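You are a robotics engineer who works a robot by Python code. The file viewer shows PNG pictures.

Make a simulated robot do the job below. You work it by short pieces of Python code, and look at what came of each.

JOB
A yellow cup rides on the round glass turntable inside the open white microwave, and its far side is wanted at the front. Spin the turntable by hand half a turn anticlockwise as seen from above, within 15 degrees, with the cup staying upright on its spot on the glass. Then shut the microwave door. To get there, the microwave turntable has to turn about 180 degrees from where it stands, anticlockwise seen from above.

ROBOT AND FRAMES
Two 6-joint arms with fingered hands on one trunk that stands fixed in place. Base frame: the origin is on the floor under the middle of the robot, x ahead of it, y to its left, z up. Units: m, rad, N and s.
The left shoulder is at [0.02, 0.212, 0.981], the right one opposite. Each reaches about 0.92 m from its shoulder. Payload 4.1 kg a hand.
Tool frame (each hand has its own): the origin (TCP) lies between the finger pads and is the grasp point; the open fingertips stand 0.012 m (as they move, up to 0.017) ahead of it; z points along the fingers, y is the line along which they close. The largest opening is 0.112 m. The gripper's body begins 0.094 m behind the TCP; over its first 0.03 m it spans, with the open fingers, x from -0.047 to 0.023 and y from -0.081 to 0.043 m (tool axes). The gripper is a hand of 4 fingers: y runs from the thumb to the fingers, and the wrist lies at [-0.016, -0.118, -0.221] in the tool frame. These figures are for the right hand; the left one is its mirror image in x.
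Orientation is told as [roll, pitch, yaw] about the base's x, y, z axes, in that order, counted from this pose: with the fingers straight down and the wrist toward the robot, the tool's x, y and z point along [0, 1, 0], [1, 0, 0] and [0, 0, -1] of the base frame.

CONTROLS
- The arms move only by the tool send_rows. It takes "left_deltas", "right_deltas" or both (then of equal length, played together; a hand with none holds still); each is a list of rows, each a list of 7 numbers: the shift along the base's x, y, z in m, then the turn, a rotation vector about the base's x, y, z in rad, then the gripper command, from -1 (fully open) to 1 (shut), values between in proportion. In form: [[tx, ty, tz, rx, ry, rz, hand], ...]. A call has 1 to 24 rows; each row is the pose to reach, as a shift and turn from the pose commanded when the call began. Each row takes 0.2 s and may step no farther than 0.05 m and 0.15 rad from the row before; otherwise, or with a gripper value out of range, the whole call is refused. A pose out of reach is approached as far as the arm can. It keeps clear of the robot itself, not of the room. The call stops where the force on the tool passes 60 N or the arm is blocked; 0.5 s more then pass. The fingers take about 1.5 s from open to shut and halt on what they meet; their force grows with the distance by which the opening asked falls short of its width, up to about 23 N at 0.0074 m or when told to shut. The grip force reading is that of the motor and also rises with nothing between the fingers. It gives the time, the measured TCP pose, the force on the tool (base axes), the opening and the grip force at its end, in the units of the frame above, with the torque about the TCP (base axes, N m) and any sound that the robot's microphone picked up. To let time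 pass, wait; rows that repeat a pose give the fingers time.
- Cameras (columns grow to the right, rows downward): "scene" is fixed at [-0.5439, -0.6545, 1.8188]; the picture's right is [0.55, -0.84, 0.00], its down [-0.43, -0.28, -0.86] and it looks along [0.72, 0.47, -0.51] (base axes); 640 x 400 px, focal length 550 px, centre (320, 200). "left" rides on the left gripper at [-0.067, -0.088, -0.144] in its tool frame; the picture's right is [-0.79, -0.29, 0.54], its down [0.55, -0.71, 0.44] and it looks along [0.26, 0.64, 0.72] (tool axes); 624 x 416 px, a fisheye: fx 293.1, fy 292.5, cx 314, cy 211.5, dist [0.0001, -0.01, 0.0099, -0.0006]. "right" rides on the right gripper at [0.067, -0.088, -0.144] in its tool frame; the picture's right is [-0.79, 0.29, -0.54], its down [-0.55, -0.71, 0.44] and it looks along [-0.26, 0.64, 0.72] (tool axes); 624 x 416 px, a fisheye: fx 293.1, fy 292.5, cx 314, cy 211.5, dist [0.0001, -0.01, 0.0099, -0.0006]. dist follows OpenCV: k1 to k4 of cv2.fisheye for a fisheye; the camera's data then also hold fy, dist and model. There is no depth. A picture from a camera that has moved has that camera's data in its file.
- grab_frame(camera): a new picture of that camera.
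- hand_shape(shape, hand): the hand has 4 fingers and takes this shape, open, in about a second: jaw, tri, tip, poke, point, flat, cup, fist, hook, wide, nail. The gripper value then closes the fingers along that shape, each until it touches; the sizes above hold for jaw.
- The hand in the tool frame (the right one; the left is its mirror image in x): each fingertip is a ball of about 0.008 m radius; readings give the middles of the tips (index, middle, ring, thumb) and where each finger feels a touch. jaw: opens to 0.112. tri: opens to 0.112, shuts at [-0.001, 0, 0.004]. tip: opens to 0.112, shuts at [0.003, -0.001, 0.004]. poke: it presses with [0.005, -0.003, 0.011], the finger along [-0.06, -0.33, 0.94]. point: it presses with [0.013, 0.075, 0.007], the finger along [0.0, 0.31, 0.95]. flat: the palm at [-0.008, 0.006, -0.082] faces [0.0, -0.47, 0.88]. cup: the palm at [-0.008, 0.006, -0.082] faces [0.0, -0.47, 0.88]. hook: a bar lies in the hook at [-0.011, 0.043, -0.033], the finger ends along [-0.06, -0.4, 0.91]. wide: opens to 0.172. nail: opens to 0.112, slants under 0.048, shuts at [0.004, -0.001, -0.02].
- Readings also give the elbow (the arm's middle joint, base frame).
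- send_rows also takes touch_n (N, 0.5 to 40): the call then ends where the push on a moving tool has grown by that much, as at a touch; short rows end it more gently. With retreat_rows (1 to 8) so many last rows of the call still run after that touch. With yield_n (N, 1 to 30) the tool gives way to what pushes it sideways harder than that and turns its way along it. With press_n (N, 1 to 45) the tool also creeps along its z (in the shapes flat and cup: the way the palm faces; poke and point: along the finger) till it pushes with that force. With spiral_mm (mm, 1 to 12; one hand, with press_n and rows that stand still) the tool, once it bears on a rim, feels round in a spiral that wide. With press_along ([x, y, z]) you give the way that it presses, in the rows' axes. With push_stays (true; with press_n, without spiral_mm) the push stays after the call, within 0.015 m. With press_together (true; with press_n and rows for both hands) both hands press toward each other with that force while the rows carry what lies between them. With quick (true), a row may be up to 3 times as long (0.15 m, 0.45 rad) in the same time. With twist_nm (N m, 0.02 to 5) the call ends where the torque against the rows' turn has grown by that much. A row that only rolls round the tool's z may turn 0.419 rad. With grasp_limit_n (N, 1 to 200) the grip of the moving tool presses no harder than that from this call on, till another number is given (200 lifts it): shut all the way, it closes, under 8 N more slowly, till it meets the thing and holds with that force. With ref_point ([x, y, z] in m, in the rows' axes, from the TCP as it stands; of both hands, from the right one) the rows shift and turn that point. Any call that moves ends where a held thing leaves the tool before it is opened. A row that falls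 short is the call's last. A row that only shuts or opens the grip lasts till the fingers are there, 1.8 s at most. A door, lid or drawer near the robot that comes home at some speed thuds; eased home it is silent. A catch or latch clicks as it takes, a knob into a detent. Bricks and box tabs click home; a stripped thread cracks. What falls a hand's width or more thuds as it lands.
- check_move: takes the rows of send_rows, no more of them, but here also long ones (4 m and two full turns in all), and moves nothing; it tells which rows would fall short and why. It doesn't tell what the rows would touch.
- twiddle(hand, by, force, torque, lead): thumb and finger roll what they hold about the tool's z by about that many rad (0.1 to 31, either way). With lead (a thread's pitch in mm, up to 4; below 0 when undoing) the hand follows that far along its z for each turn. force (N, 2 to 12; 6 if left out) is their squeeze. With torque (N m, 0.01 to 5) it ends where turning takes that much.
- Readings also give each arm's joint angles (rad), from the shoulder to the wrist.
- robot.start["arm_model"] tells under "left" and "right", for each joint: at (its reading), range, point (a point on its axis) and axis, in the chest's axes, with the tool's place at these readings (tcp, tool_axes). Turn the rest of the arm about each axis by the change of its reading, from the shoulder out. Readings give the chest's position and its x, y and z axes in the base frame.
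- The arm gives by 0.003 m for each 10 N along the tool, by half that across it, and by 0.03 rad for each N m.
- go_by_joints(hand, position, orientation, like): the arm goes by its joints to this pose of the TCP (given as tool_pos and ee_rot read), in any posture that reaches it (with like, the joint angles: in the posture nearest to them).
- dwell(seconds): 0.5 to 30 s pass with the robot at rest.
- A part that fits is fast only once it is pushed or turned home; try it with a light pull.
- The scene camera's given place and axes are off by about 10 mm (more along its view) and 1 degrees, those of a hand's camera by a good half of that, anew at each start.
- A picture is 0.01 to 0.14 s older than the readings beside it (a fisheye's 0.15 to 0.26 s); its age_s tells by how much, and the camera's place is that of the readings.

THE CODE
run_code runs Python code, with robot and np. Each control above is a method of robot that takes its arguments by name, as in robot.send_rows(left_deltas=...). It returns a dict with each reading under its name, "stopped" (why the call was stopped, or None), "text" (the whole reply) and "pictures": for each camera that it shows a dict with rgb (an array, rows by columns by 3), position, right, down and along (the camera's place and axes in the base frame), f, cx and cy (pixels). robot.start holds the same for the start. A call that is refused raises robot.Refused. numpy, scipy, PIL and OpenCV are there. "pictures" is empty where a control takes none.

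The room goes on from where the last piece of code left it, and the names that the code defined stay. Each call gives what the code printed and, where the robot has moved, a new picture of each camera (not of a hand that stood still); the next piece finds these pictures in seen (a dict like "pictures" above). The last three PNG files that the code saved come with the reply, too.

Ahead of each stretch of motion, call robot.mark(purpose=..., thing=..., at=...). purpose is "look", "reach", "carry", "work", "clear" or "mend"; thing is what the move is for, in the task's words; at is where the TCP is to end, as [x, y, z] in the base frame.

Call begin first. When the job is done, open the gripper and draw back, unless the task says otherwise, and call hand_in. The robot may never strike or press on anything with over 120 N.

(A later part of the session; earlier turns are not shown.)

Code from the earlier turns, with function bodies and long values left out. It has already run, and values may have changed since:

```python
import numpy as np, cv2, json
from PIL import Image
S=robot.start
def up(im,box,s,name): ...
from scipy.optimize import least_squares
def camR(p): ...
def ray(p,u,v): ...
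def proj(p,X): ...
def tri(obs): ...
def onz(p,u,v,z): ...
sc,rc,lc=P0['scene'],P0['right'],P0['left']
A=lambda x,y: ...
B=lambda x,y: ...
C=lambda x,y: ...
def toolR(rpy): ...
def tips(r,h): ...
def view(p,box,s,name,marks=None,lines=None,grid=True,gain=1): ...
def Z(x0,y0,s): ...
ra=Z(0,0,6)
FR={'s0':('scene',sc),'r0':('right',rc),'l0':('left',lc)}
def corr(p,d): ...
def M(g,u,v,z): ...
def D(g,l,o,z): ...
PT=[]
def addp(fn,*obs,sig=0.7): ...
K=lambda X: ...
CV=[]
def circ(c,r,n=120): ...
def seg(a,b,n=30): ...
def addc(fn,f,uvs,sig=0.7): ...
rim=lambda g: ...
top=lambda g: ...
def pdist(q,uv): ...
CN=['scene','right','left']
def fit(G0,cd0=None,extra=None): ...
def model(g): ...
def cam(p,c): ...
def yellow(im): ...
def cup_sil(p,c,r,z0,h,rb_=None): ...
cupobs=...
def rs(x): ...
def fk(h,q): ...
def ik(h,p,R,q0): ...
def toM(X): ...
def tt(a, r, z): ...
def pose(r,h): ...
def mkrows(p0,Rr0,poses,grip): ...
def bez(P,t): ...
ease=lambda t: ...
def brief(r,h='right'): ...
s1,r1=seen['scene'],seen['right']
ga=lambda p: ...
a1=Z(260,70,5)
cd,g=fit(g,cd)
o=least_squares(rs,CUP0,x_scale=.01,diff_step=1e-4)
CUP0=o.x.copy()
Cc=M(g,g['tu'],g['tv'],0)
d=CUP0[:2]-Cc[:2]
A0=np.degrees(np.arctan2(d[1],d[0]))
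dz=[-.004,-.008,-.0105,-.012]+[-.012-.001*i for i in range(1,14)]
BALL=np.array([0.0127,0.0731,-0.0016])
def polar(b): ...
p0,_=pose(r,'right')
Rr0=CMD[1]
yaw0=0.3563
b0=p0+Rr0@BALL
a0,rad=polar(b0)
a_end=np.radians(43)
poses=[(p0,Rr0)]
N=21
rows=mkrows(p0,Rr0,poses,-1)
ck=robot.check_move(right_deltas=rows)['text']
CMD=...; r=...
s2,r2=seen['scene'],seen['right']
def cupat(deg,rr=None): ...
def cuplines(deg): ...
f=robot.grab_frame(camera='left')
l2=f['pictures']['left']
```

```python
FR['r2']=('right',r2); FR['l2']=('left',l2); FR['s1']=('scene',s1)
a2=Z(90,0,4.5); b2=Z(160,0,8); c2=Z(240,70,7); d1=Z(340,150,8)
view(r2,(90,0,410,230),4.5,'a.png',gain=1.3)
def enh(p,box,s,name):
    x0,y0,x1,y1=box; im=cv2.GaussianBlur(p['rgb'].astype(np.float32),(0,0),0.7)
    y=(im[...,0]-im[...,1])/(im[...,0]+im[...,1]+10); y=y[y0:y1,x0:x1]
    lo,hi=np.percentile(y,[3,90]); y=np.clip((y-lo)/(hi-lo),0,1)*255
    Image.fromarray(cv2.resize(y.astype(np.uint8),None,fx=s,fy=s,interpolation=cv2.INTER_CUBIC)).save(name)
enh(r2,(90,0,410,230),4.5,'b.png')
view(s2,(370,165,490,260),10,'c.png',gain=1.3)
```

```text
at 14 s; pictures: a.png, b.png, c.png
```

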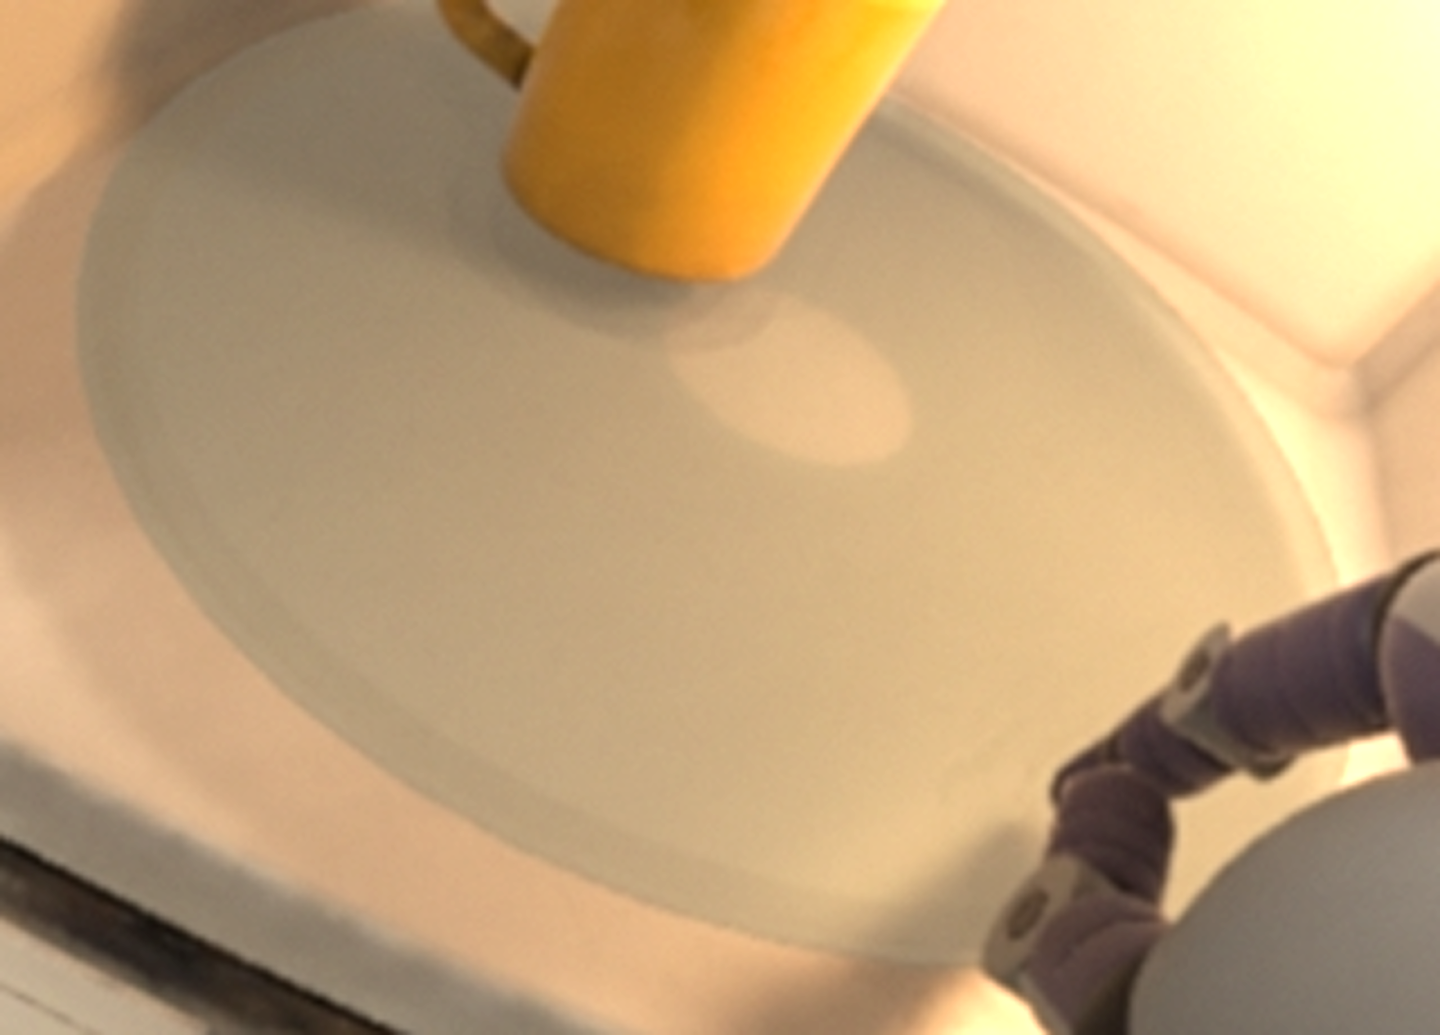

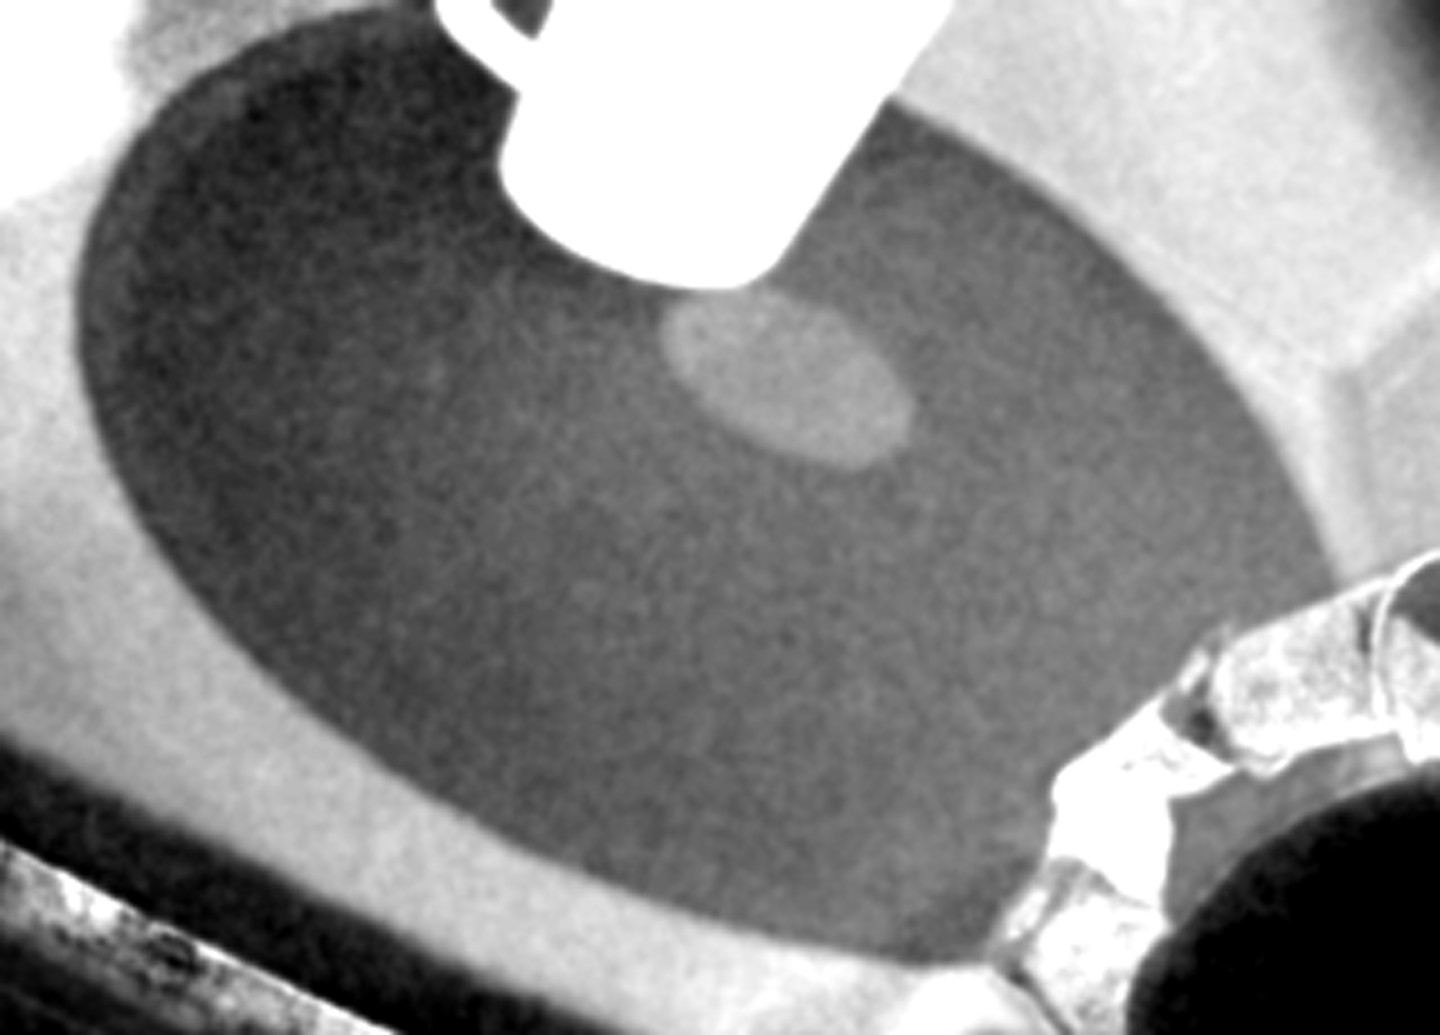

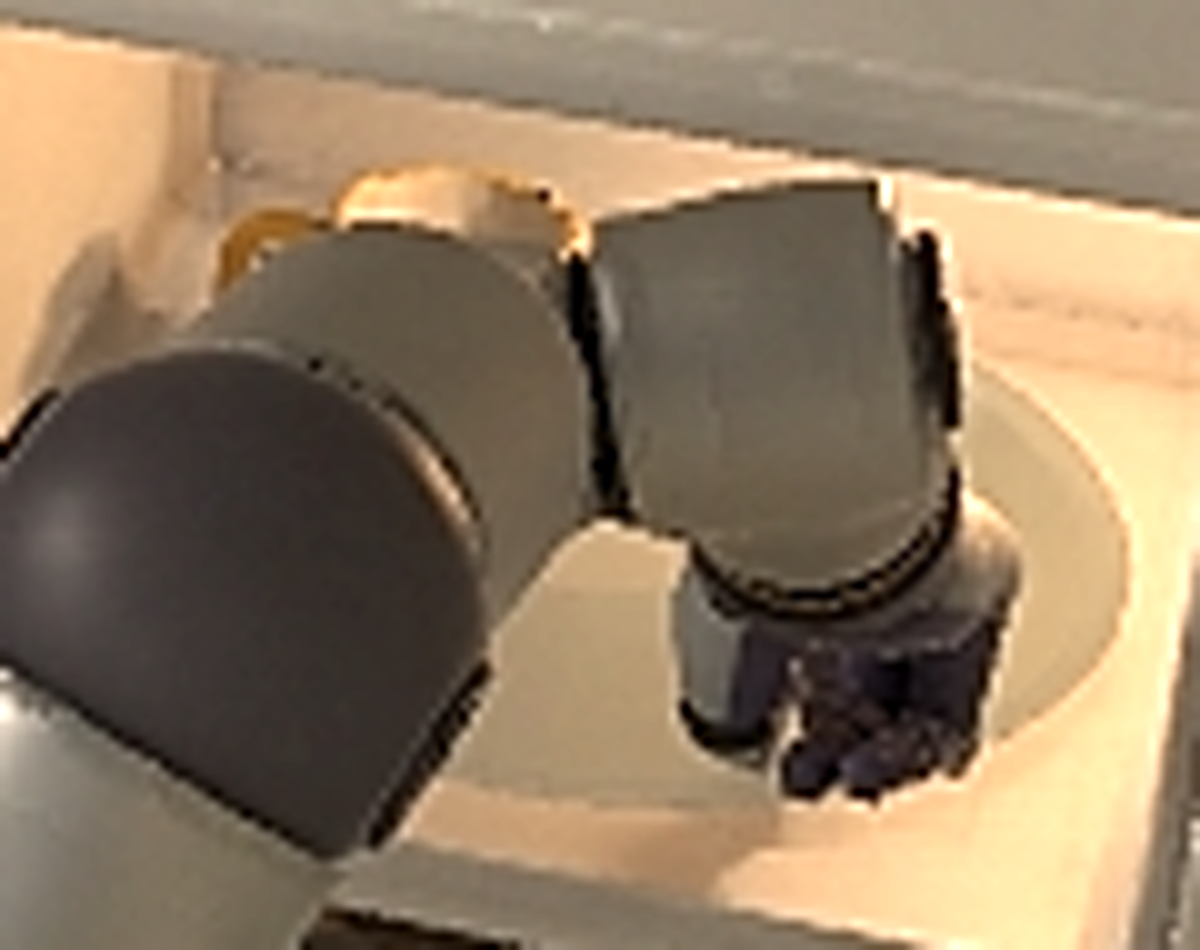

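```python
FR['s2']=('scene',s2); e2=Z(370,165,10)
addc(rim,'r2',[a2(*q) for q in [(380,6),(260,40),(160,108),(95,210),(76,320),(100,450),(170,570),(280,685),(420,790),(580,875),(760,940),(930,966),(1335,580),(1280,455),(1180,320),(1050,200),(910,108)]])
addc(lambda g:circ(M(g,g['tu'],g['tv'],g['hz']),g['hr']),'r2',[a2(*q) for q in [(662,335),(690,392),(760,443),(850,467),(900,448),(914,410),(890,355),(830,310)]],1)
addc(lambda g:circ(M(g,g['tu'],g['tv'],g['hz']),g['hr']),'r0',[ra(*q) for q in [(686,468),(710,510),(770,525),(830,505),(856,465),(830,428),(715,428)]],1)
addc(lambda g:seg(M(g,g['uB'],0,g['zB']),M(g,g['uB'],-.6,g['zB']),100),'r2',[a2(10,840),a2(200,937),a2(390,1028)],1)
class Sil:
    def __init__(s,k): s.k=k
    def __call__(s,g,p):
        c=M(g,g['tu'],g['tv'],0)[:2]+g['q'+s.k]*np.array([np.cos(g['a'+s.k]),np.sin(g['a'+s.k])])
        z0=0.9625; r=g['cr']
        P=np.vstack([circ([*c,z0],g['crb']-.003,48),circ([*c,z0+.004],g['crb'],48),circ([*c,g['cz']],r,48)])
        q=proj(p,P); H=q[cv2.convexHull(q.astype(np.float32),returnPoints=False)[:,0]]; return np.vstack([H,H[:1]])
CV=[c for c in CV if not(len(c[2]) in(5,6) and 'cu' in c[0].__code__.co_consts)]
SIL=[(Sil('0'),f,np.array(o),0.7) for f,o in cupobs.items()]
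SIL.append((Sil('0'),'s1',np.array([d1(*q) for q in [(693,275),(730,243),(790,235),(860,252),(895,290),(884,390),(868,475),(830,500),(780,502),(720,490),(688,455),(690,370)]]),.7))
SIL.append((Sil('0'),'r1',np.array([a1(*q) for q in [(895,245),(920,226),(965,245)]]),1))
SIL.append((Sil('1'),'r2',np.array([b2(*q) for q in [(430,10),(345,230),(330,295),(360,365),(450,435),(570,485),(700,503),(790,480),(850,410),(980,210),(1110,15)]]),.7))
SIL.append((Sil('1'),'l2',np.array([c2(*q) for q in [(330,502),(375,520),(440,590),(490,655),(488,700),(450,745)]]),.7))
SIL.append((Sil('1'),'s2',np.array([e2(*q) for q in [(332,205),(370,173),(440,163),(520,178),(585,225)]]),.7))
def fit(G0,cd0):
    keys=list(G0)
    def un(x): return {c:x[6*i:6*i+6] for i,c in enumerate(CN)},dict(zip(keys,x[18:]))
    def res(x):
        cd,g=un(x); cams={f:corr(p,cd[c]) for f,(c,p) in FR.items()}; r=[]
        for fn,f,uv,s in PT: r+=list((proj(cams[f],fn(g))[0]-uv)/s)
        for fn,f,uv,s in CV: r+=list(pdist(proj(cams[f],fn(g)),uv)/s)
        for fn,f,uv,s in SIL: r+=list(pdist(fn(g,cams[f]),uv)/s)
        for c in CN:
            k=1 if c=='scene' else .55
            r+=list(cd[c]/(k*np.array([.007,.007,.012,.012,.012,.012])))
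        r+=[(g[k]-G0[k])/0.5 for k in keys]
        return np.array(r)
    x0=np.r_[np.concatenate([cd0[c] for c in CN]),[G0[k] for k in keys]]
    o=least_squares(res,x0,loss='soft_l1',f_scale=2,x_scale=0.01,max_nfev=15)
    cd,g=un(o.x); sd=np.sqrt(np.diag(np.linalg.inv(o.jac.T@o.jac)))
    print('rms',np.sqrt(np.mean(o.fun**2)))
    for c in CN: print(c,cd[c].round(4))
    print(' '.join(f'{k}={g[k]:.4f}({s:.4f})' for k,s in zip(keys,sd[18:])))
    return cd,g
g.update(q0=.056,a0=0.,q1=.054,a1=1.42,crb=.034,cz=1.04)
cd,g=fit(g,cd)
print('centre',M(g,g['tu'],g['tv'],g['tz']),'turned',np.degrees(g['a1']-g['a0']))
# handle: outermost point, seen by the scene and the right camera
X,e=tri([(cam(s2,'scene'),e2(218,275)),(cam(r2,'right'),b2(217,5))]); print(X,e)
Cc=M(g,g['tu'],g['tv'],0)
for p,uv in [(cam(s2,'scene'),e2(218,275)),(cam(r2,'right'),b2(217,5)),(cam(r2,'right'),b2(360,155))]:
    n=np.array([-np.sin(g['a1']),np.cos(g['a1']),0]); d=ray(p,*uv); X=p['position']+d*((Cc-p['position'])@n)/(d@n); print('handle in radial plane',X.round(3),np.hypot(*(X-Cc)[:2]))
```

```text
rms 0.6263476725054998
scene [-0.0003 -0.0001  0.0248  0.0045  0.008   0.0104]
right [-0.0018  0.0054 -0.0088 -0.0055 -0.0075  0.0128]
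left [-0.0027 -0.0019  0.0009 -0.0054 -0.0097  0.0083]
psi=0.1985(0.0027) uP=0.5376(0.0018) uB=0.5683(0.0014) dL=-0.5281(0.0016) dR=-0.6108(0.0017) dT=1.1750(0.0010) dB=1.1416(0.0011) b1=-0.5465(0.0018) b2=-0.5909(0.0019) bz=0.9582(0.0014) pL=-0.5142(0.0019) pR=-0.6235(0.0020) zB=0.9228(0.0015) zT=1.1967(0.0011) oL=-0.1592(0.0019) oR=-0.5012(0.0020) oF=0.9491(0.0014) oC=1.1733(0.0008) tu=0.7319(0.0016) tv=-0.3318(0.0019) tR=0.1506(0.0005) tz=0.9634(0.0009) hz=0.9530(0.0010) cu=0.7555(0.5000) cv=-0.3429(0.5000) cr=0.0359(0.0004) cz=1.0383(0.0009) mL=-0.1361(0.0032) uK=0.9211(0.0051) hx=0.5560(0.0013) hy=-0.0560(0.0012) da=3.2547(0.0037) dl=0.3744(0.0017) dth=0.0264(0.0006) dzT=1.1967(0.0014) dzB=0.9240(0.0028) hl=0.3492(0.0016) ho=0.0656(0.0008) hzT=1.1496(0.0023) hzB=0.9699(0.0027) hr=0.0308(0.0005) q0=0.0534(0.0016) a0=-0.0156(0.0106) q1=0.0526(0.0007) a1=1.4306(0.0266) crb=0.0340(0.0005)
centre [ 0.78292519 -0.18098754  0.9633838 ] turned 82.85883534533892
[ 0.85146299 -0.02334134  0.9540666 ] [array([-1.1,  1.5]), array([ 3.8, -2.8])]
handle in radial plane [ 0.802 -0.049  0.991] 0.13322618595402694
handle in radial plane [ 0.801 -0.052  0.974] 0.1298465581200594
handle in radial plane [ 0.796 -0.086  0.968] 0.09637613804214751
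at 14 s; pictures: none, as the robot has not moved
```

```python
pS,RS=pose(S,'right'); W=np.array([-0.016,-0.118,-0.221]); ax=np.array([0,.602,.7986]); e1_=np.array([1.,0,0]); e2_=np.cross(ax,e1_)
an=np.linspace(0,2*np.pi,40)
L=[pS+(W+ax*s+rr*(np.outer(np.cos(an),e1_)+np.outer(np.sin(an),e2_)))@RS.T for s,rr in [(0,.04),(.06,.04),(.085,.04)]]
L.append(pS+np.array([[-.016,-.03,-.18],[-.016,0,-.142],[-.016,.043,-.12],[-.016,.075,-.075]])@RS.T)
view(cam(sc,'scene'),(390,110,530,260),8,'a.png',None,L,gain=1.3)
```

```text
at 14 s; pictures: a.png
```

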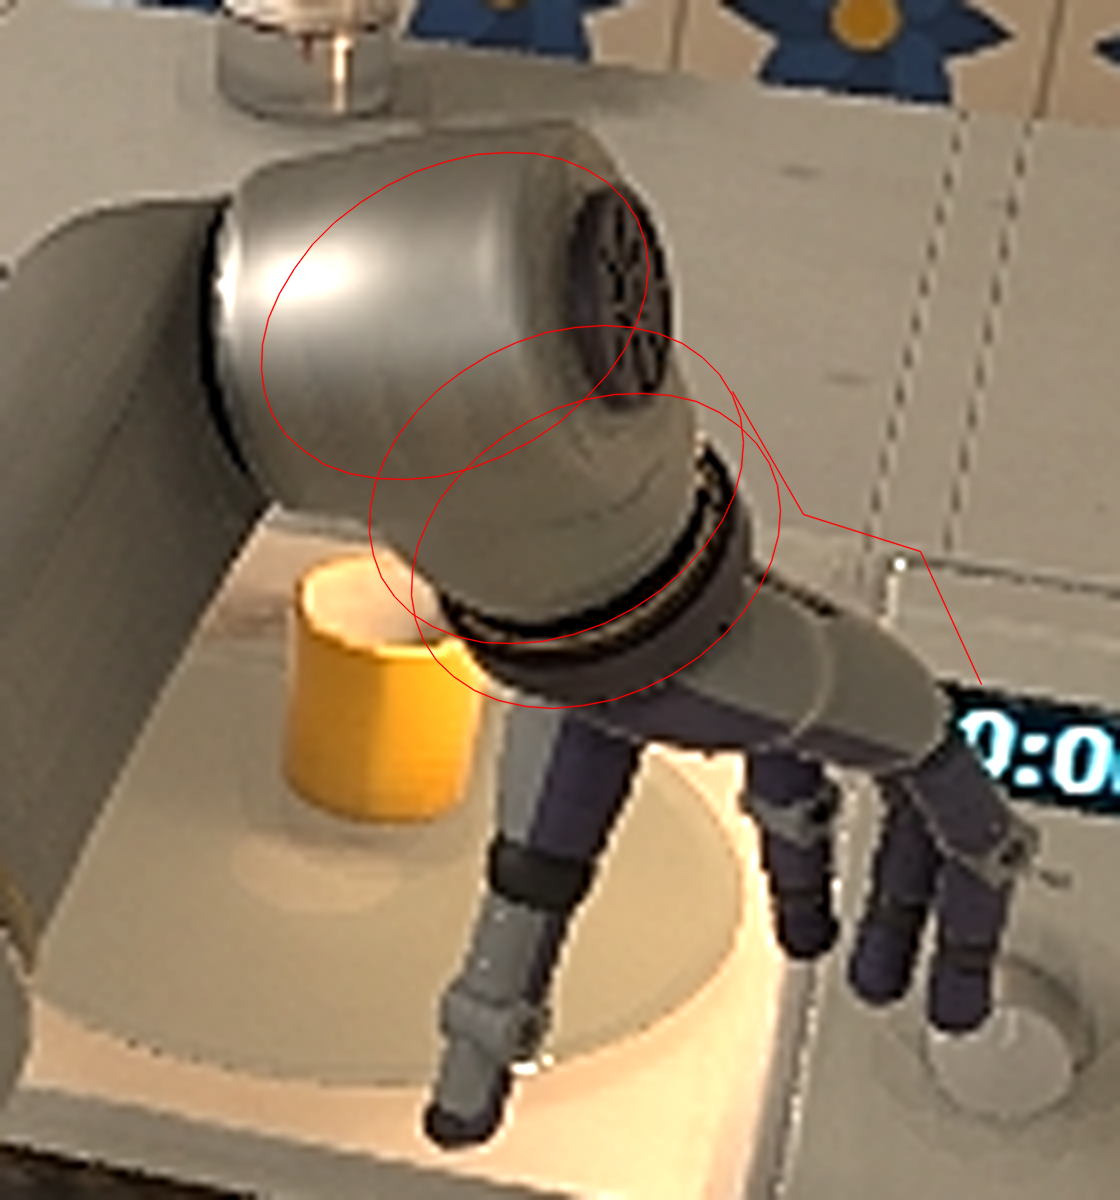

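```python
p0=CMD[0].copy(); p0[2]=r['right_tool_pos'][2]-0.0005; Rr0=CMD[1]; b0=p0+Rr0@BALL
aS=np.radians(-52); yawS=g['psi']+0.22; bS=tt(aS,.121,0.9725)
N=13; poses=[]
ts=[0,0.02,.08,.18,.31,.46,.61,.75,.87,.95,.99,1,1]; zs=[.974,.981,.985,.987,.987,.987,.987,.986,.984,.981,.977,.974,.9725]
mid=tt(np.radians(-5),.125,0)
for t,z in zip(ts,zs):
    R=toolR([0,0,0.02+(yawS-0.02)*t]); b=bez([b0,mid,bS],t); b[2]=z; poses.append((b-R@BALL,R))
rows=mkrows(p0,Rr0,poses,-1)
print(toM(np.array([poses[-1][0]+poses[-1][1]@v for v in [BALL,W,np.array([.067,-.088,-.144])]])).round(3))
ck=robot.check_move(right_deltas=rows)['text']; print(ck)
if ck.startswith('every row'):
    robot.mark(purpose='reach',thing='glass turntable',at=[float(x) for x in poses[-1][0]])
    r=robot.send_rows(right_deltas=rows); brief(r); CMD=poses[-1]
    b=tips(r,'right')[0]; print(b,np.degrees(polar(b)[0]),polar(b)[1])
```

```text
max step 0.0223 0.06 13
[[ 0.657 -0.236  0.972]
 [ 0.477 -0.306  1.192]
 [ 0.488 -0.219  1.115]]
every row is in reach
right fingertips at the last pose, as now bent (base frame): [[0.689, -0.103, 0.971], [0.611, -0.164, 1.02], [0.614, -0.18, 1.027], [0.652, -0.113, 1.0]]
stopped: None
time_s: 16.4
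right_tool_pos: [0.6291, -0.1445, 0.9709]
right_ee_rot: [0.0, 0.003, 0.417]
right_contact_force: [0.3, 0.5, -1.1]
right_torque: [-0.03, -0.04, -0.01]
right_width: 0.0001
right_grip_force: 0.0
right_shape: point
right_fingertips: [[0.0132, 0.0719, -0.0009], [-0.0107, -0.0239, -0.0499], [-0.0273, -0.0281, -0.0566], [0.0185, 0.0336, -0.0303]]
right_joint angles: [-0.265, 0.593, 0.0, 1.513, -0.398, 0.513, 0.038]
right_elbow: [0.2479, -0.2494, 1.2756]
right joints allow a turn about the tool's z of: [0.0, -1.047]
[ 0.68949467 -0.10330928  0.9715843 ] -51.1135807704723 0.12150380216620346
at 16 s; pictures: scene, right
```

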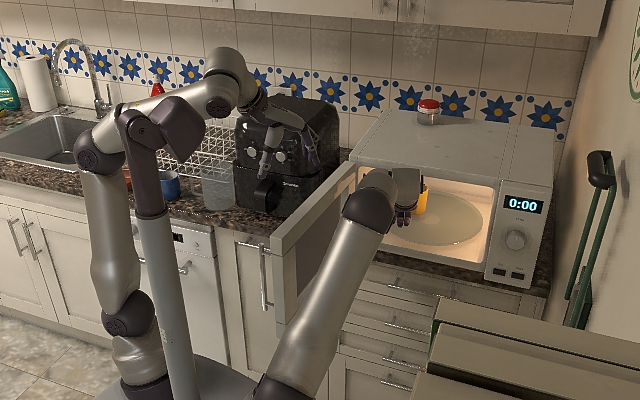

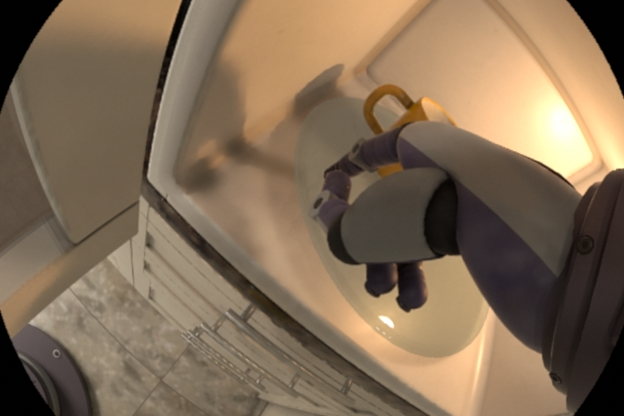

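```python
s3,r3=seen['scene'],seen['right']
def cuplines(a,qq=None):
    qq=g['q1'] if qq is None else qq
    c=M(g,g['tu'],g['tv'],0)[:2]+qq*np.array([np.cos(a),np.sin(a)]); return [circ([*c,0.9625],g['crb']-.002),circ([*c,g['cz']],g['cr'])]
view(cam(r3,'right'),(280,60,500,260),6,'a.png',tips(r,'right'),[rim(g)]+cuplines(g['a1']),gain=1.3)
view(cam(s3,'scene'),(370,165,490,260),10,'b.png',None,[rim(g)]+cuplines(g['a1']),gain=1.3)
```

```text
at 16 s; pictures: a.png, b.png
```

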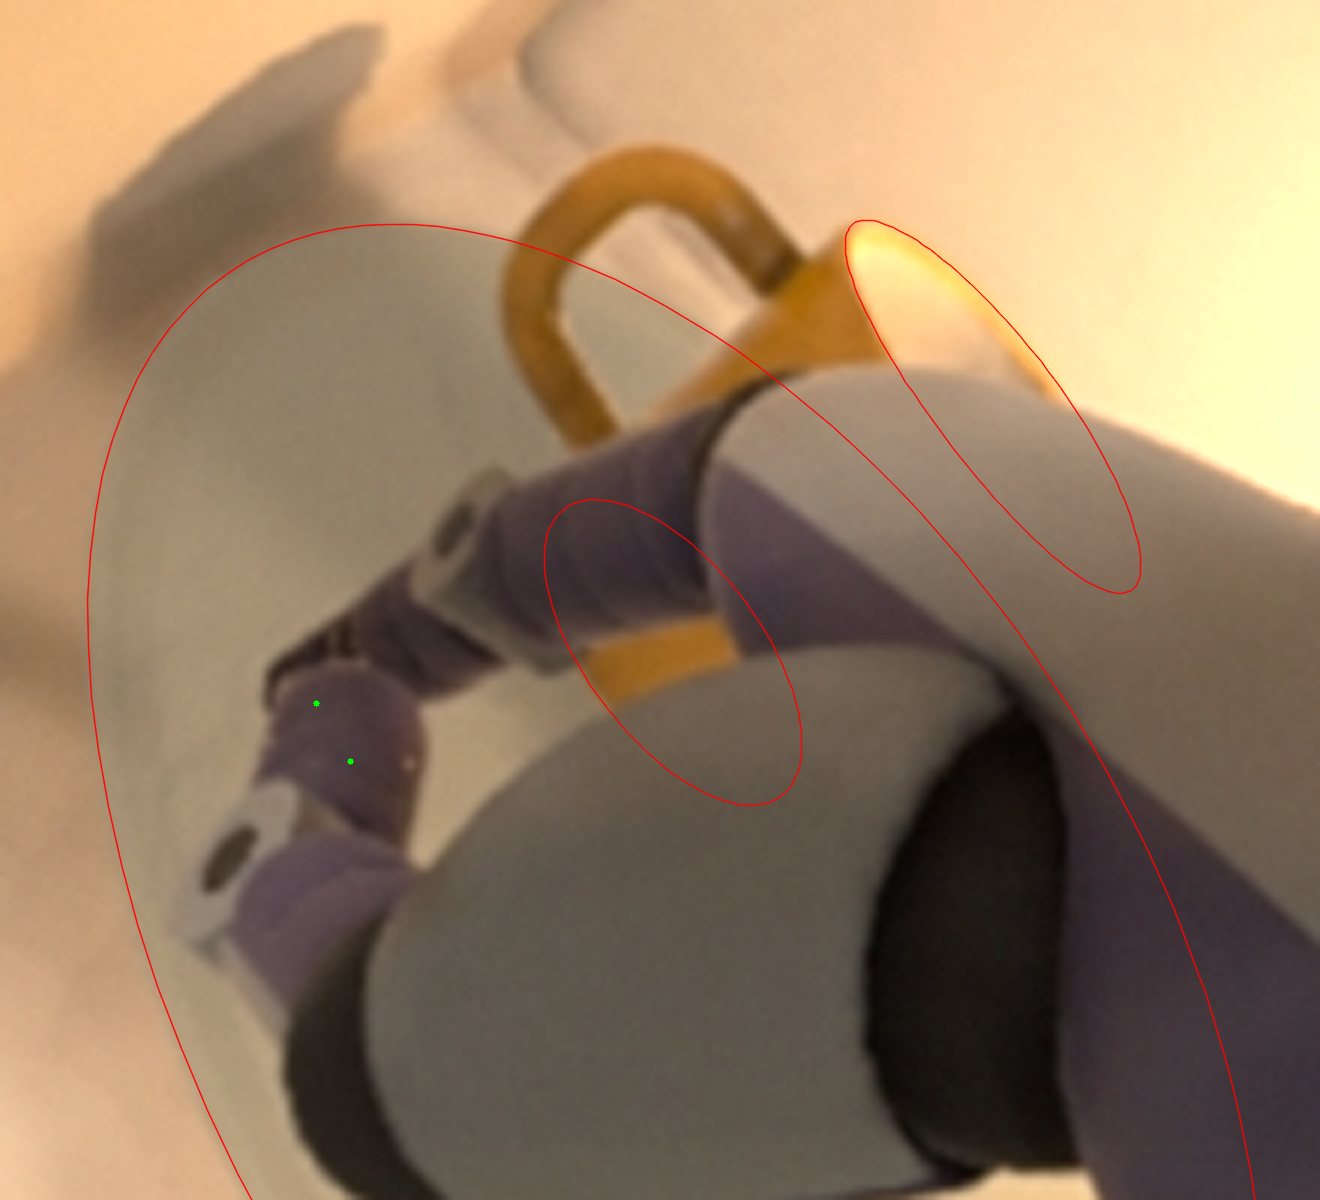

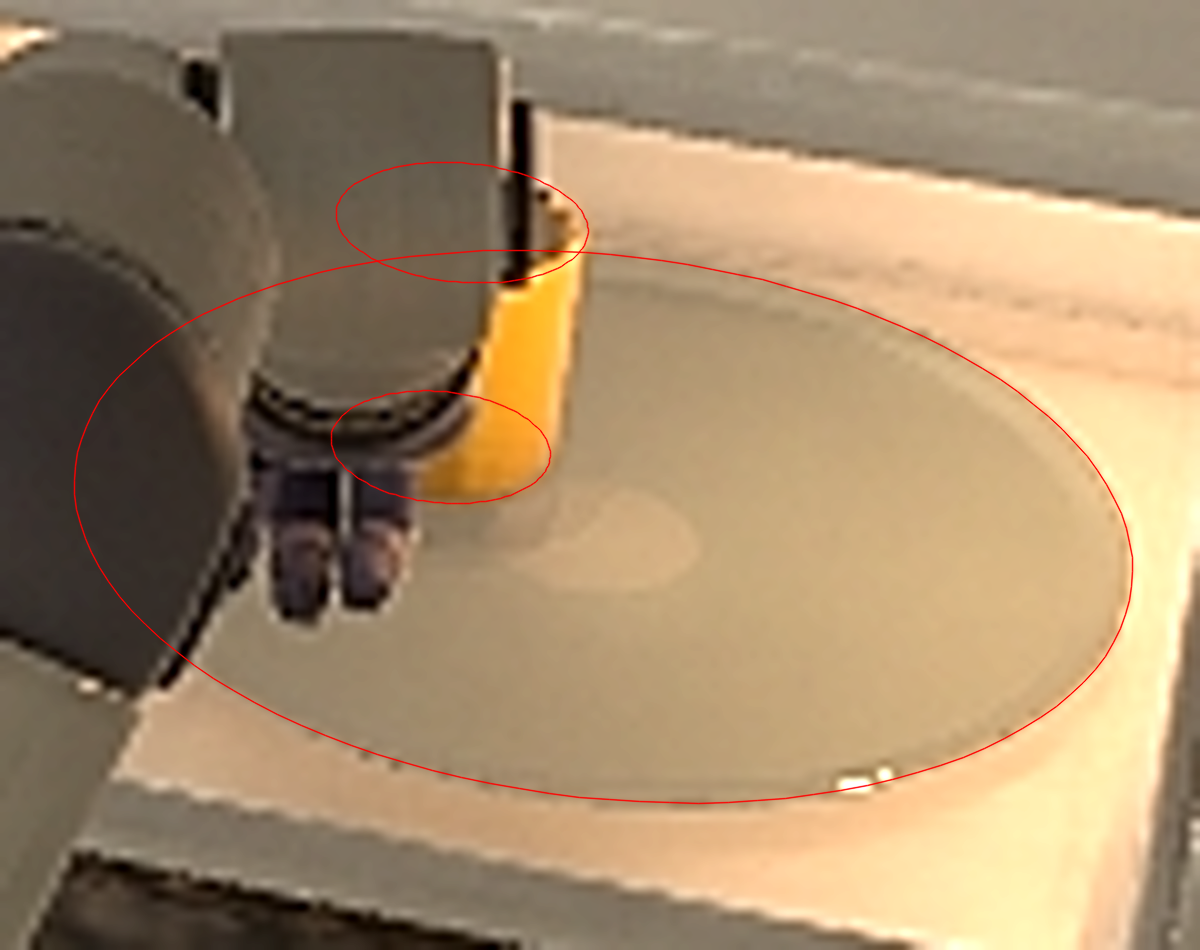

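```python
p0,Rr0=CMD; b0=p0+Rr0@BALL; a0,rad=polar(b0)
a_end=np.radians(47.5); dzz=np.array([0,0,-.002]); poses=[(p0+dzz,Rr0)]*2; N=22
for i in range(1,N+1):
    t=ease(i/N); R=toolR([0,0,yawS+(0.0-yawS)*t]); b=tt(a0+(a_end-a0)*t,rad,b0[2])+dzz; poses.append((b-R@BALL,R))
rows=mkrows(p0,Rr0,poses,-1)
print(toM(np.array([poses[-1][0]+poses[-1][1]@v for v in [BALL,W,np.array([-.047,.06,-.07]),np.array([-.052,-.06,-.15])]])).round(3))
ck=robot.check_move(right_deltas=rows)['text']; print(ck)
if ck.startswith('every row'):
    robot.mark(purpose='work',thing='glass turntable',at=[float(x) for x in poses[-1][0]])
    r=robot.send_rows(right_deltas=rows,press_n=3.5,press_along=[0,0,-1]); brief(r); CMD=poses[-1]
    b=tips(r,'right')[0]; print(b,np.degrees(polar(b)[0]),polar(b)[1])
```

```text
max step 0.0128 0.03 24
[[ 0.65  -0.421  0.97 ]
 [ 0.457 -0.411  1.19 ]
 [ 0.625 -0.477  1.039]
 [ 0.507 -0.458  1.119]]
every row is in reach
right fingertips at the last pose, as now bent (base frame): [[0.718, -0.285, 0.969], [0.622, -0.309, 1.018], [0.618, -0.325, 1.025], [0.68, -0.279, 0.998]]
stopped: None
time_s: 21.5
right_tool_pos: [0.6465, -0.2972, 0.9676]
right_ee_rot: [0.0, -0.009, 0.002]
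right_contact_force: [0.5, 0.6, 2.0]
right_torque: [0.05, -0.21, 0.02]
right_width: 0.0001
right_grip_force: 0.2
right_shape: point
right_fingertips: [[0.0132, 0.0719, -0.0009], [-0.0107, -0.0239, -0.0499], [-0.0273, -0.0281, -0.0566], [0.0185, 0.0336, -0.0303]]
right_touch: [[0.0122, 0.0714, 0.0045], -, -, -]
right_joint angles: [-0.044, 0.541, 0.0, 1.545, -0.7, 0.482, 0.457]
right_elbow: [0.2425, -0.306, 1.2652]
right joints allow a turn about the tool's z of: [0.0, 0.0]
[ 0.71836244 -0.28385625  0.96914705] 46.51328402863287 0.12145089049187684
at 22 s; pictures: scene, right
```

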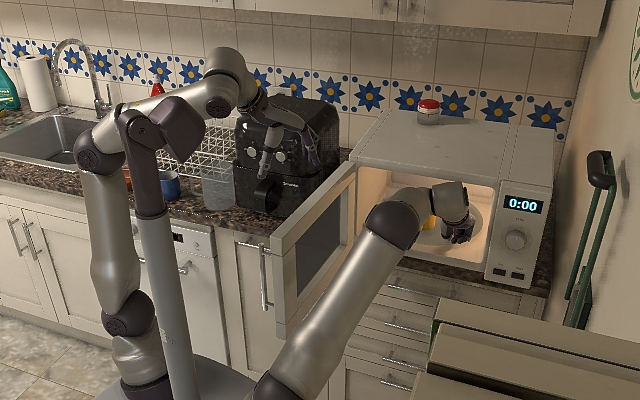

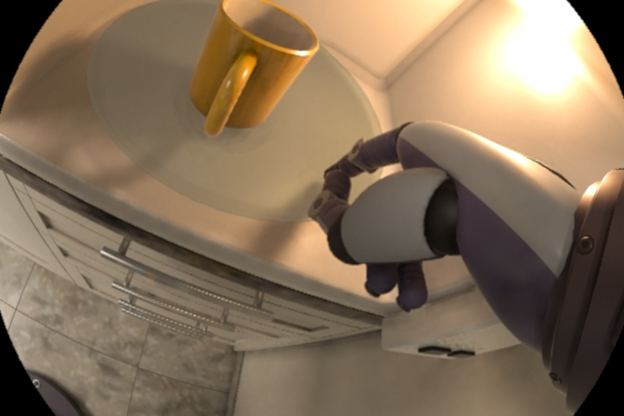

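```python
s4,r4_=seen['scene'],seen['right']
l4=robot.grab_frame(camera='left')['pictures']['left']
aT=g['a0']+np.pi
view(cam(r4_,'right'),(170,0,340,150),8,'a.png',None,[rim(g)]+cuplines(aT),gain=1.3)
view(cam(l4,'left'),(260,80,400,230),7,'b.png',None,[rim(g)]+cuplines(aT))
view(cam(s4,'scene'),(370,165,490,260),10,'c.png',None,[rim(g)]+cuplines(aT),gain=1.3)
```

```text
at 22 s; pictures: a.png, b.png, c.png
```

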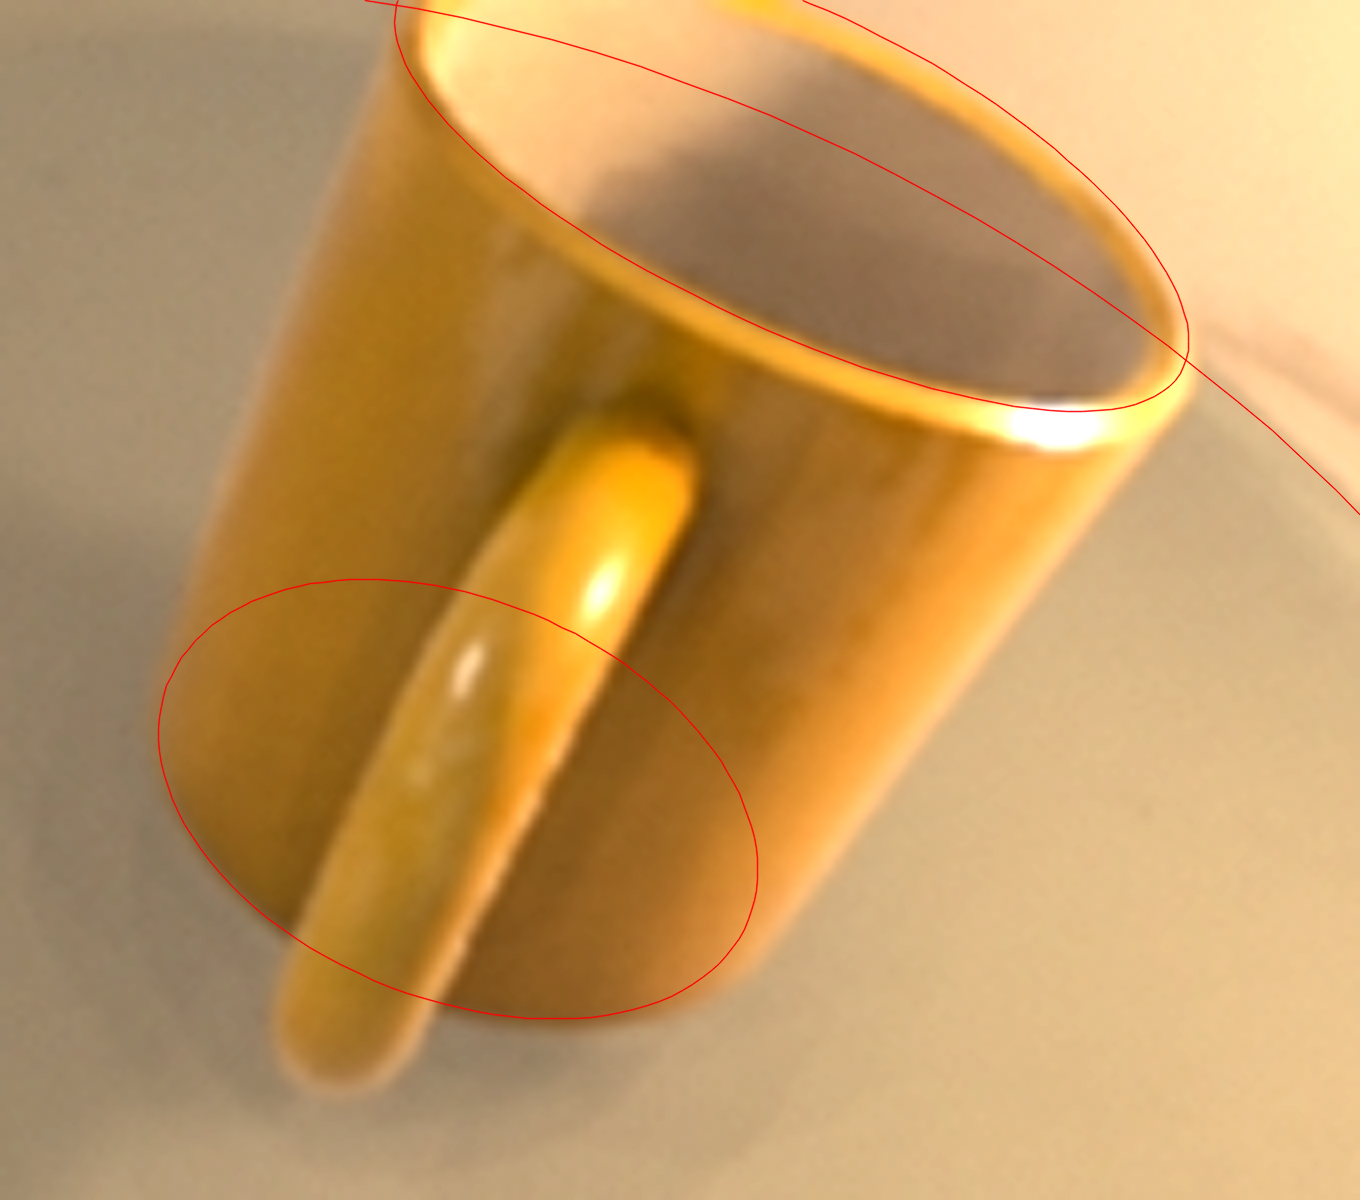

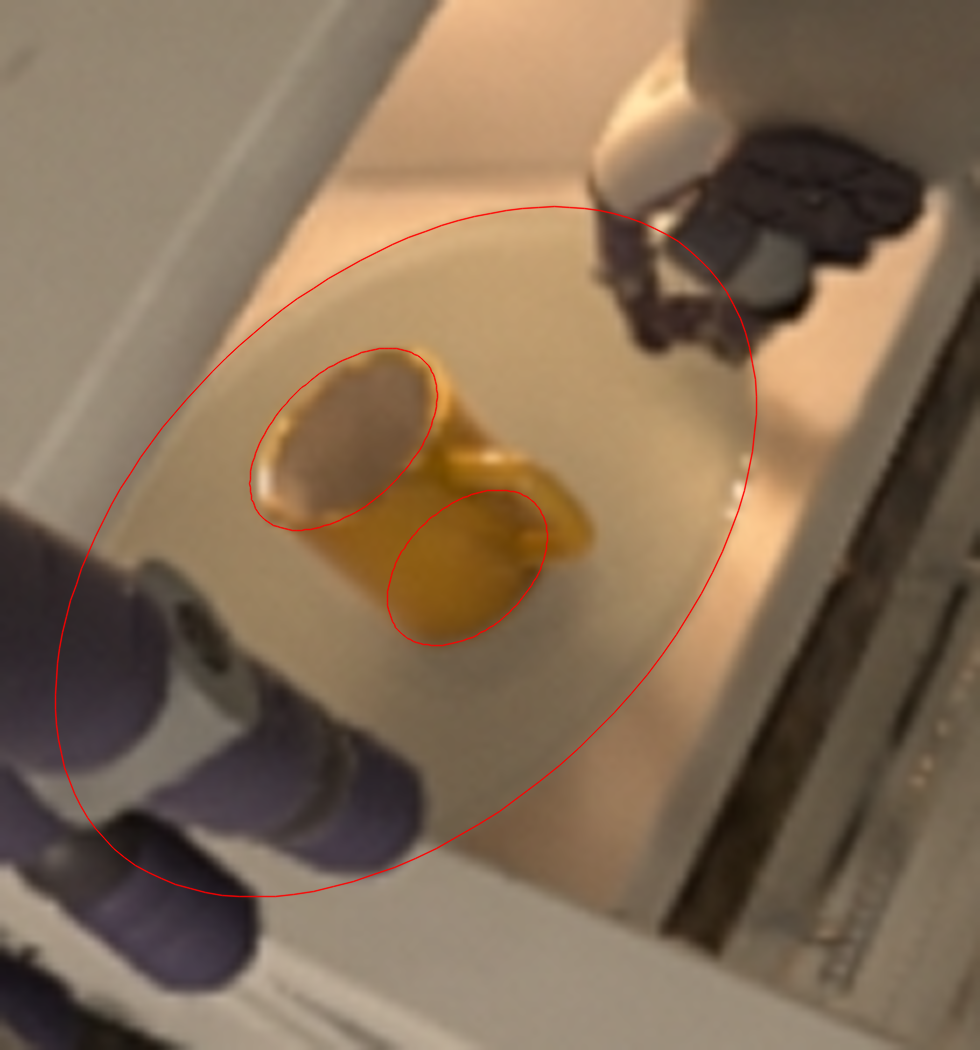

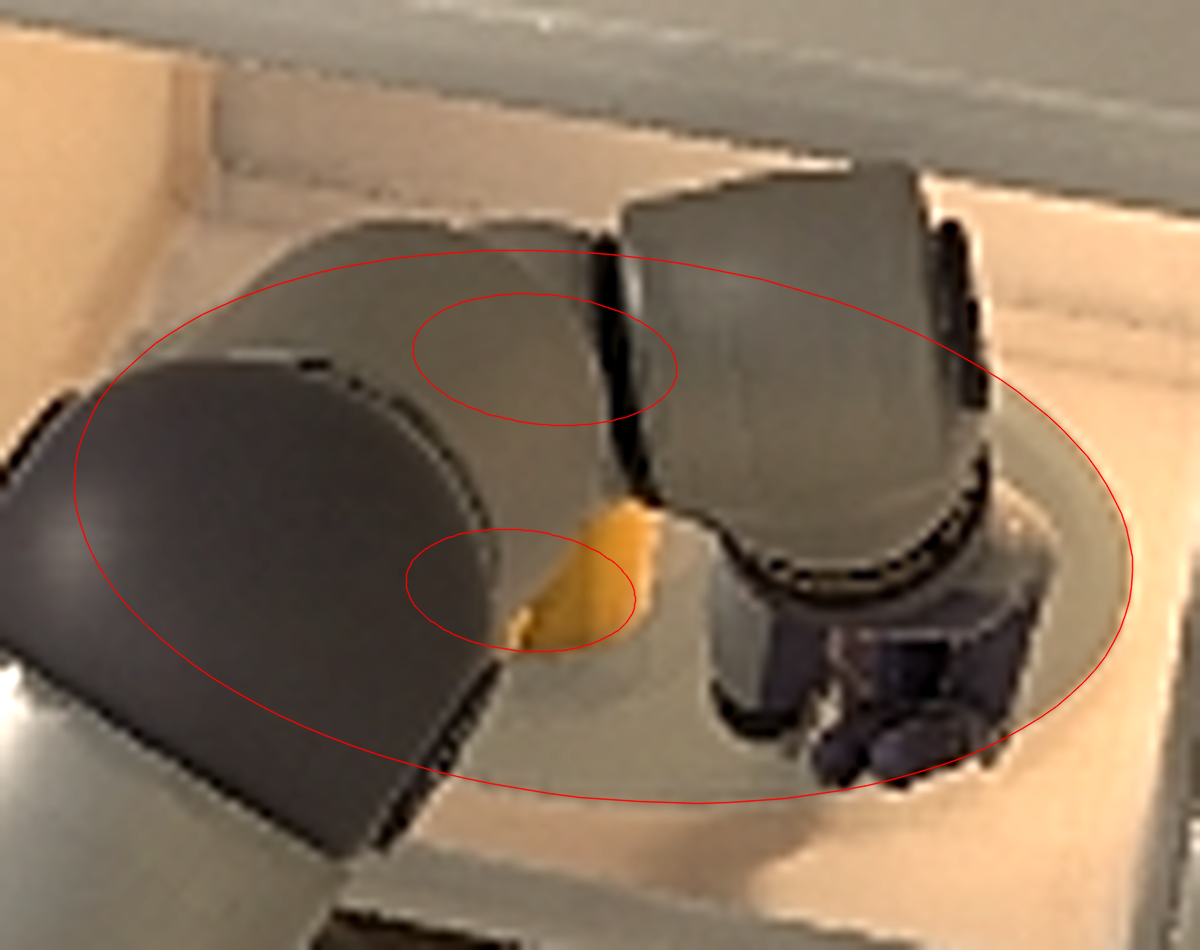

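```python
a4=Z(170,0,8); b4=Z(260,80,7); FR['r4']=('right',r4_); FR['l4']=('left',l4); FR['s4']=('scene',s4)
obs4={'r4':[a4(*q) for q in [(400,20),(330,200),(240,440),(158,700),(180,820),(260,915),(520,1025),(660,1022),(760,965),(900,790),(1060,575),(1190,400),(1160,265),(1050,150),(900,55)]],
'l4':[b4(*q) for q in [(410,345),(445,365),(480,425),(535,590),(490,630),(440,645),(395,622),(330,565),(265,515),(253,470),(300,395)]],
's4':[e2(*q) for q in [(657,530),(648,600),(610,643),(555,656)]]}
def rs4(x):
    gg=dict(g); gg['q2'],gg['a2']=x
    return np.concatenate([pdist(Sil('2')(gg,cam(FR[f][1],FR[f][0])),np.array(o)) for f,o in obs4.items()])
o=least_squares(rs4,[.053,3.13],x_scale=[.01,.1]); print('cup radius',o.x[0],'turn',np.degrees(o.x[1]-g['a0']),'rms',np.sqrt(np.mean(o.fun**2)))
H=(D(g,0,g['dth'],0)+M(g,g['uP'],g['mL'],0))/2; daC=g['psi']+1.5*np.pi; print('hinge',H,'sweep',np.degrees(daC-g['da']))
def doorpt(da,l,off,z): return H+l*np.array([np.cos(da),np.sin(da),0])+off*np.array([np.sin(da),-np.cos(da),0])+[0,0,z]
for pit,l,y0,y1 in [(-.6,.24,-.85,-.15),(-.75,.24,-.85,-.15),(-.6,.26,-.85,-.25),(-.75,.26,-.95,-.2)]:
    q=S['left_joint angles']; print(pit,l)
    for t in np.linspace(0,1,5):
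        da=g['da']+(daC-g['da'])*t; R=toolR([0,pit,y0+(y1-y0)*t]); p=doorpt(da,l,.017,1.165)
        q,e=ik('left',p,R,q); P=fk('left',q)[2]
        print('  ',p.round(3),q.round(2),round(e,4),'elbow',P[3].round(2),'wrist',P[5].round(2),'z',R[:,2].round(2))
```

```text
cup radius 0.05464462102263557 turn 182.08124621478942 rms 0.44377551198480947
hinge [ 0.55348933 -0.02858315  0.        ] sweep 94.89371104855066
-0.6 0.24
   [ 0.313 -0.039  1.165] [-0.68 -0.19  0.    2.38 -2.55  0.02  2.24] 0.0195 elbow [-0.01  0.36  1.32] wrist [0.17 0.13 1.3 ] z [ 0.37 -0.42 -0.83]
   [ 0.338 -0.135  1.165] [-0.96  0.09  0.    2.32 -2.2   0.45  2.16] 0.0 elbow [0.06 0.28 1.35] wrist [0.17 0.02 1.28] z [ 0.44 -0.35 -0.83]
   [ 0.398 -0.213  1.165] [-1.06  0.4   0.    2.04 -1.94  0.66  2.05] 0.0 elbow [0.11 0.18 1.34] wrist [ 0.21 -0.09  1.28] z [ 0.5  -0.27 -0.83]
   [ 0.486 -0.259  1.165] [-1.04  0.67  0.    1.65 -1.74  0.77  1.87] 0.0 elbow [0.15 0.09 1.31] wrist [ 0.28 -0.17  1.28] z [ 0.54 -0.18 -0.83]
   [ 0.584 -0.267  1.165] [-0.97  0.94  0.    1.16 -1.54  0.87  1.6 ] 0.0 elbow [0.2  0.03 1.25] wrist [ 0.37 -0.22  1.28] z [ 0.56 -0.08 -0.83]
-0.75 0.24
   [ 0.313 -0.039  1.165] [-0.86 -0.18  0.    2.21  1.31 -0.08 -1.52] 0.0 elbow [-0.    0.36  1.32] wrist [0.17 0.15 1.25] z [ 0.45 -0.51 -0.73]
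   [ 0.338 -0.135  1.165] [-1.13  0.13  0.    2.05  1.28 -0.52 -1.31] 0.0 elbow [0.05 0.27 1.35] wrist [0.16 0.03 1.25] z [ 0.53 -0.43 -0.73]
   [ 0.398 -0.213  1.165] [-1.15  0.43  0.    1.72  1.39 -0.69 -1.38] 0.0 elbow [0.1  0.16 1.34] wrist [ 0.2  -0.08  1.25] z [ 0.6  -0.33 -0.73]
   [ 0.486 -0.259  1.165] [-1.07  0.7   0.    1.31  1.53 -0.79 -1.57] 0.0 elbow [0.15 0.08 1.31] wrist [ 0.27 -0.17  1.25] z [ 0.65 -0.22 -0.73]
   [ 0.584 -0.267  1.165] [-0.97  0.95  0.    0.82  1.68 -0.86 -1.84] 0.0 elbow [0.2  0.02 1.25] wrist [ 0.35 -0.22  1.25] z [ 0.67 -0.1  -0.73]
-0.6 0.26
   [ 0.293 -0.041  1.165] [-0.69 -0.22  0.    2.39 -2.78  0.02  2.48] 0.0129 elbow [-0.02  0.37  1.32] wrist [0.15 0.13 1.29] z [ 0.37 -0.42 -0.83]
   [ 0.32  -0.145  1.165] [-1.01  0.09  0.    2.33 -2.18  0.46  2.16] 0.0 elbow [0.06 0.28 1.35] wrist [0.16 0.01 1.28] z [ 0.43 -0.36 -0.83]
   [ 0.387 -0.229  1.165] [-1.07  0.41  0.    2.03 -1.96  0.63  2.06] 0.0 elbow [0.11 0.17 1.34] wrist [ 0.21 -0.1   1.28] z [ 0.48 -0.3  -0.83]
   [ 0.481 -0.279  1.165] [-1.04  0.69  0.    1.63 -1.76  0.7   1.85] 0.0 elbow [0.15 0.09 1.31] wrist [ 0.28 -0.18  1.28] z [ 0.52 -0.22 -0.83]
   [ 0.588 -0.287  1.165] [-0.96  0.95  0.    1.13 -1.53  0.76  1.54] 0.0 elbow [0.21 0.03 1.25] wrist [ 0.38 -0.22  1.28] z [ 0.55 -0.14 -0.83]
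-0.75 0.26
   [ 0.293 -0.041  1.165] [-0.86 -0.21  0.    2.23  1.18  0.02 -1.41] 0.0007 elbow [-0.01  0.37  1.32] wrist [0.17 0.16 1.25] z [ 0.4  -0.55 -0.73]
   [ 0.32  -0.145  1.165] [-1.14  0.11  0.    2.06  1.24 -0.45 -1.28] 0.0 elbow [0.05 0.27 1.35] wrist [0.16 0.03 1.25] z [ 0.49 -0.47 -0.73]
   [ 0.387 -0.229  1.165] [-1.15  0.43  0.    1.72  1.37 -0.63 -1.37] 0.0 elbow [0.1  0.16 1.34] wrist [ 0.2  -0.09  1.25] z [ 0.57 -0.37 -0.73]
   [ 0.481 -0.279  1.165] [-1.07  0.72  0.    1.28  1.54 -0.72 -1.6 ] 0.0 elbow [0.15 0.08 1.3 ] wrist [ 0.27 -0.17  1.25] z [ 0.63 -0.26 -0.73]
   [ 0.588 -0.287  1.165] [-0.96  0.99  0.    0.75  1.73 -0.81 -1.91] 0.0 elbow [0.21 0.02 1.24] wrist [ 0.36 -0.22  1.25] z [ 0.67 -0.14 -0.73]
at 22 s; pictures: none, as the robot has not moved
```

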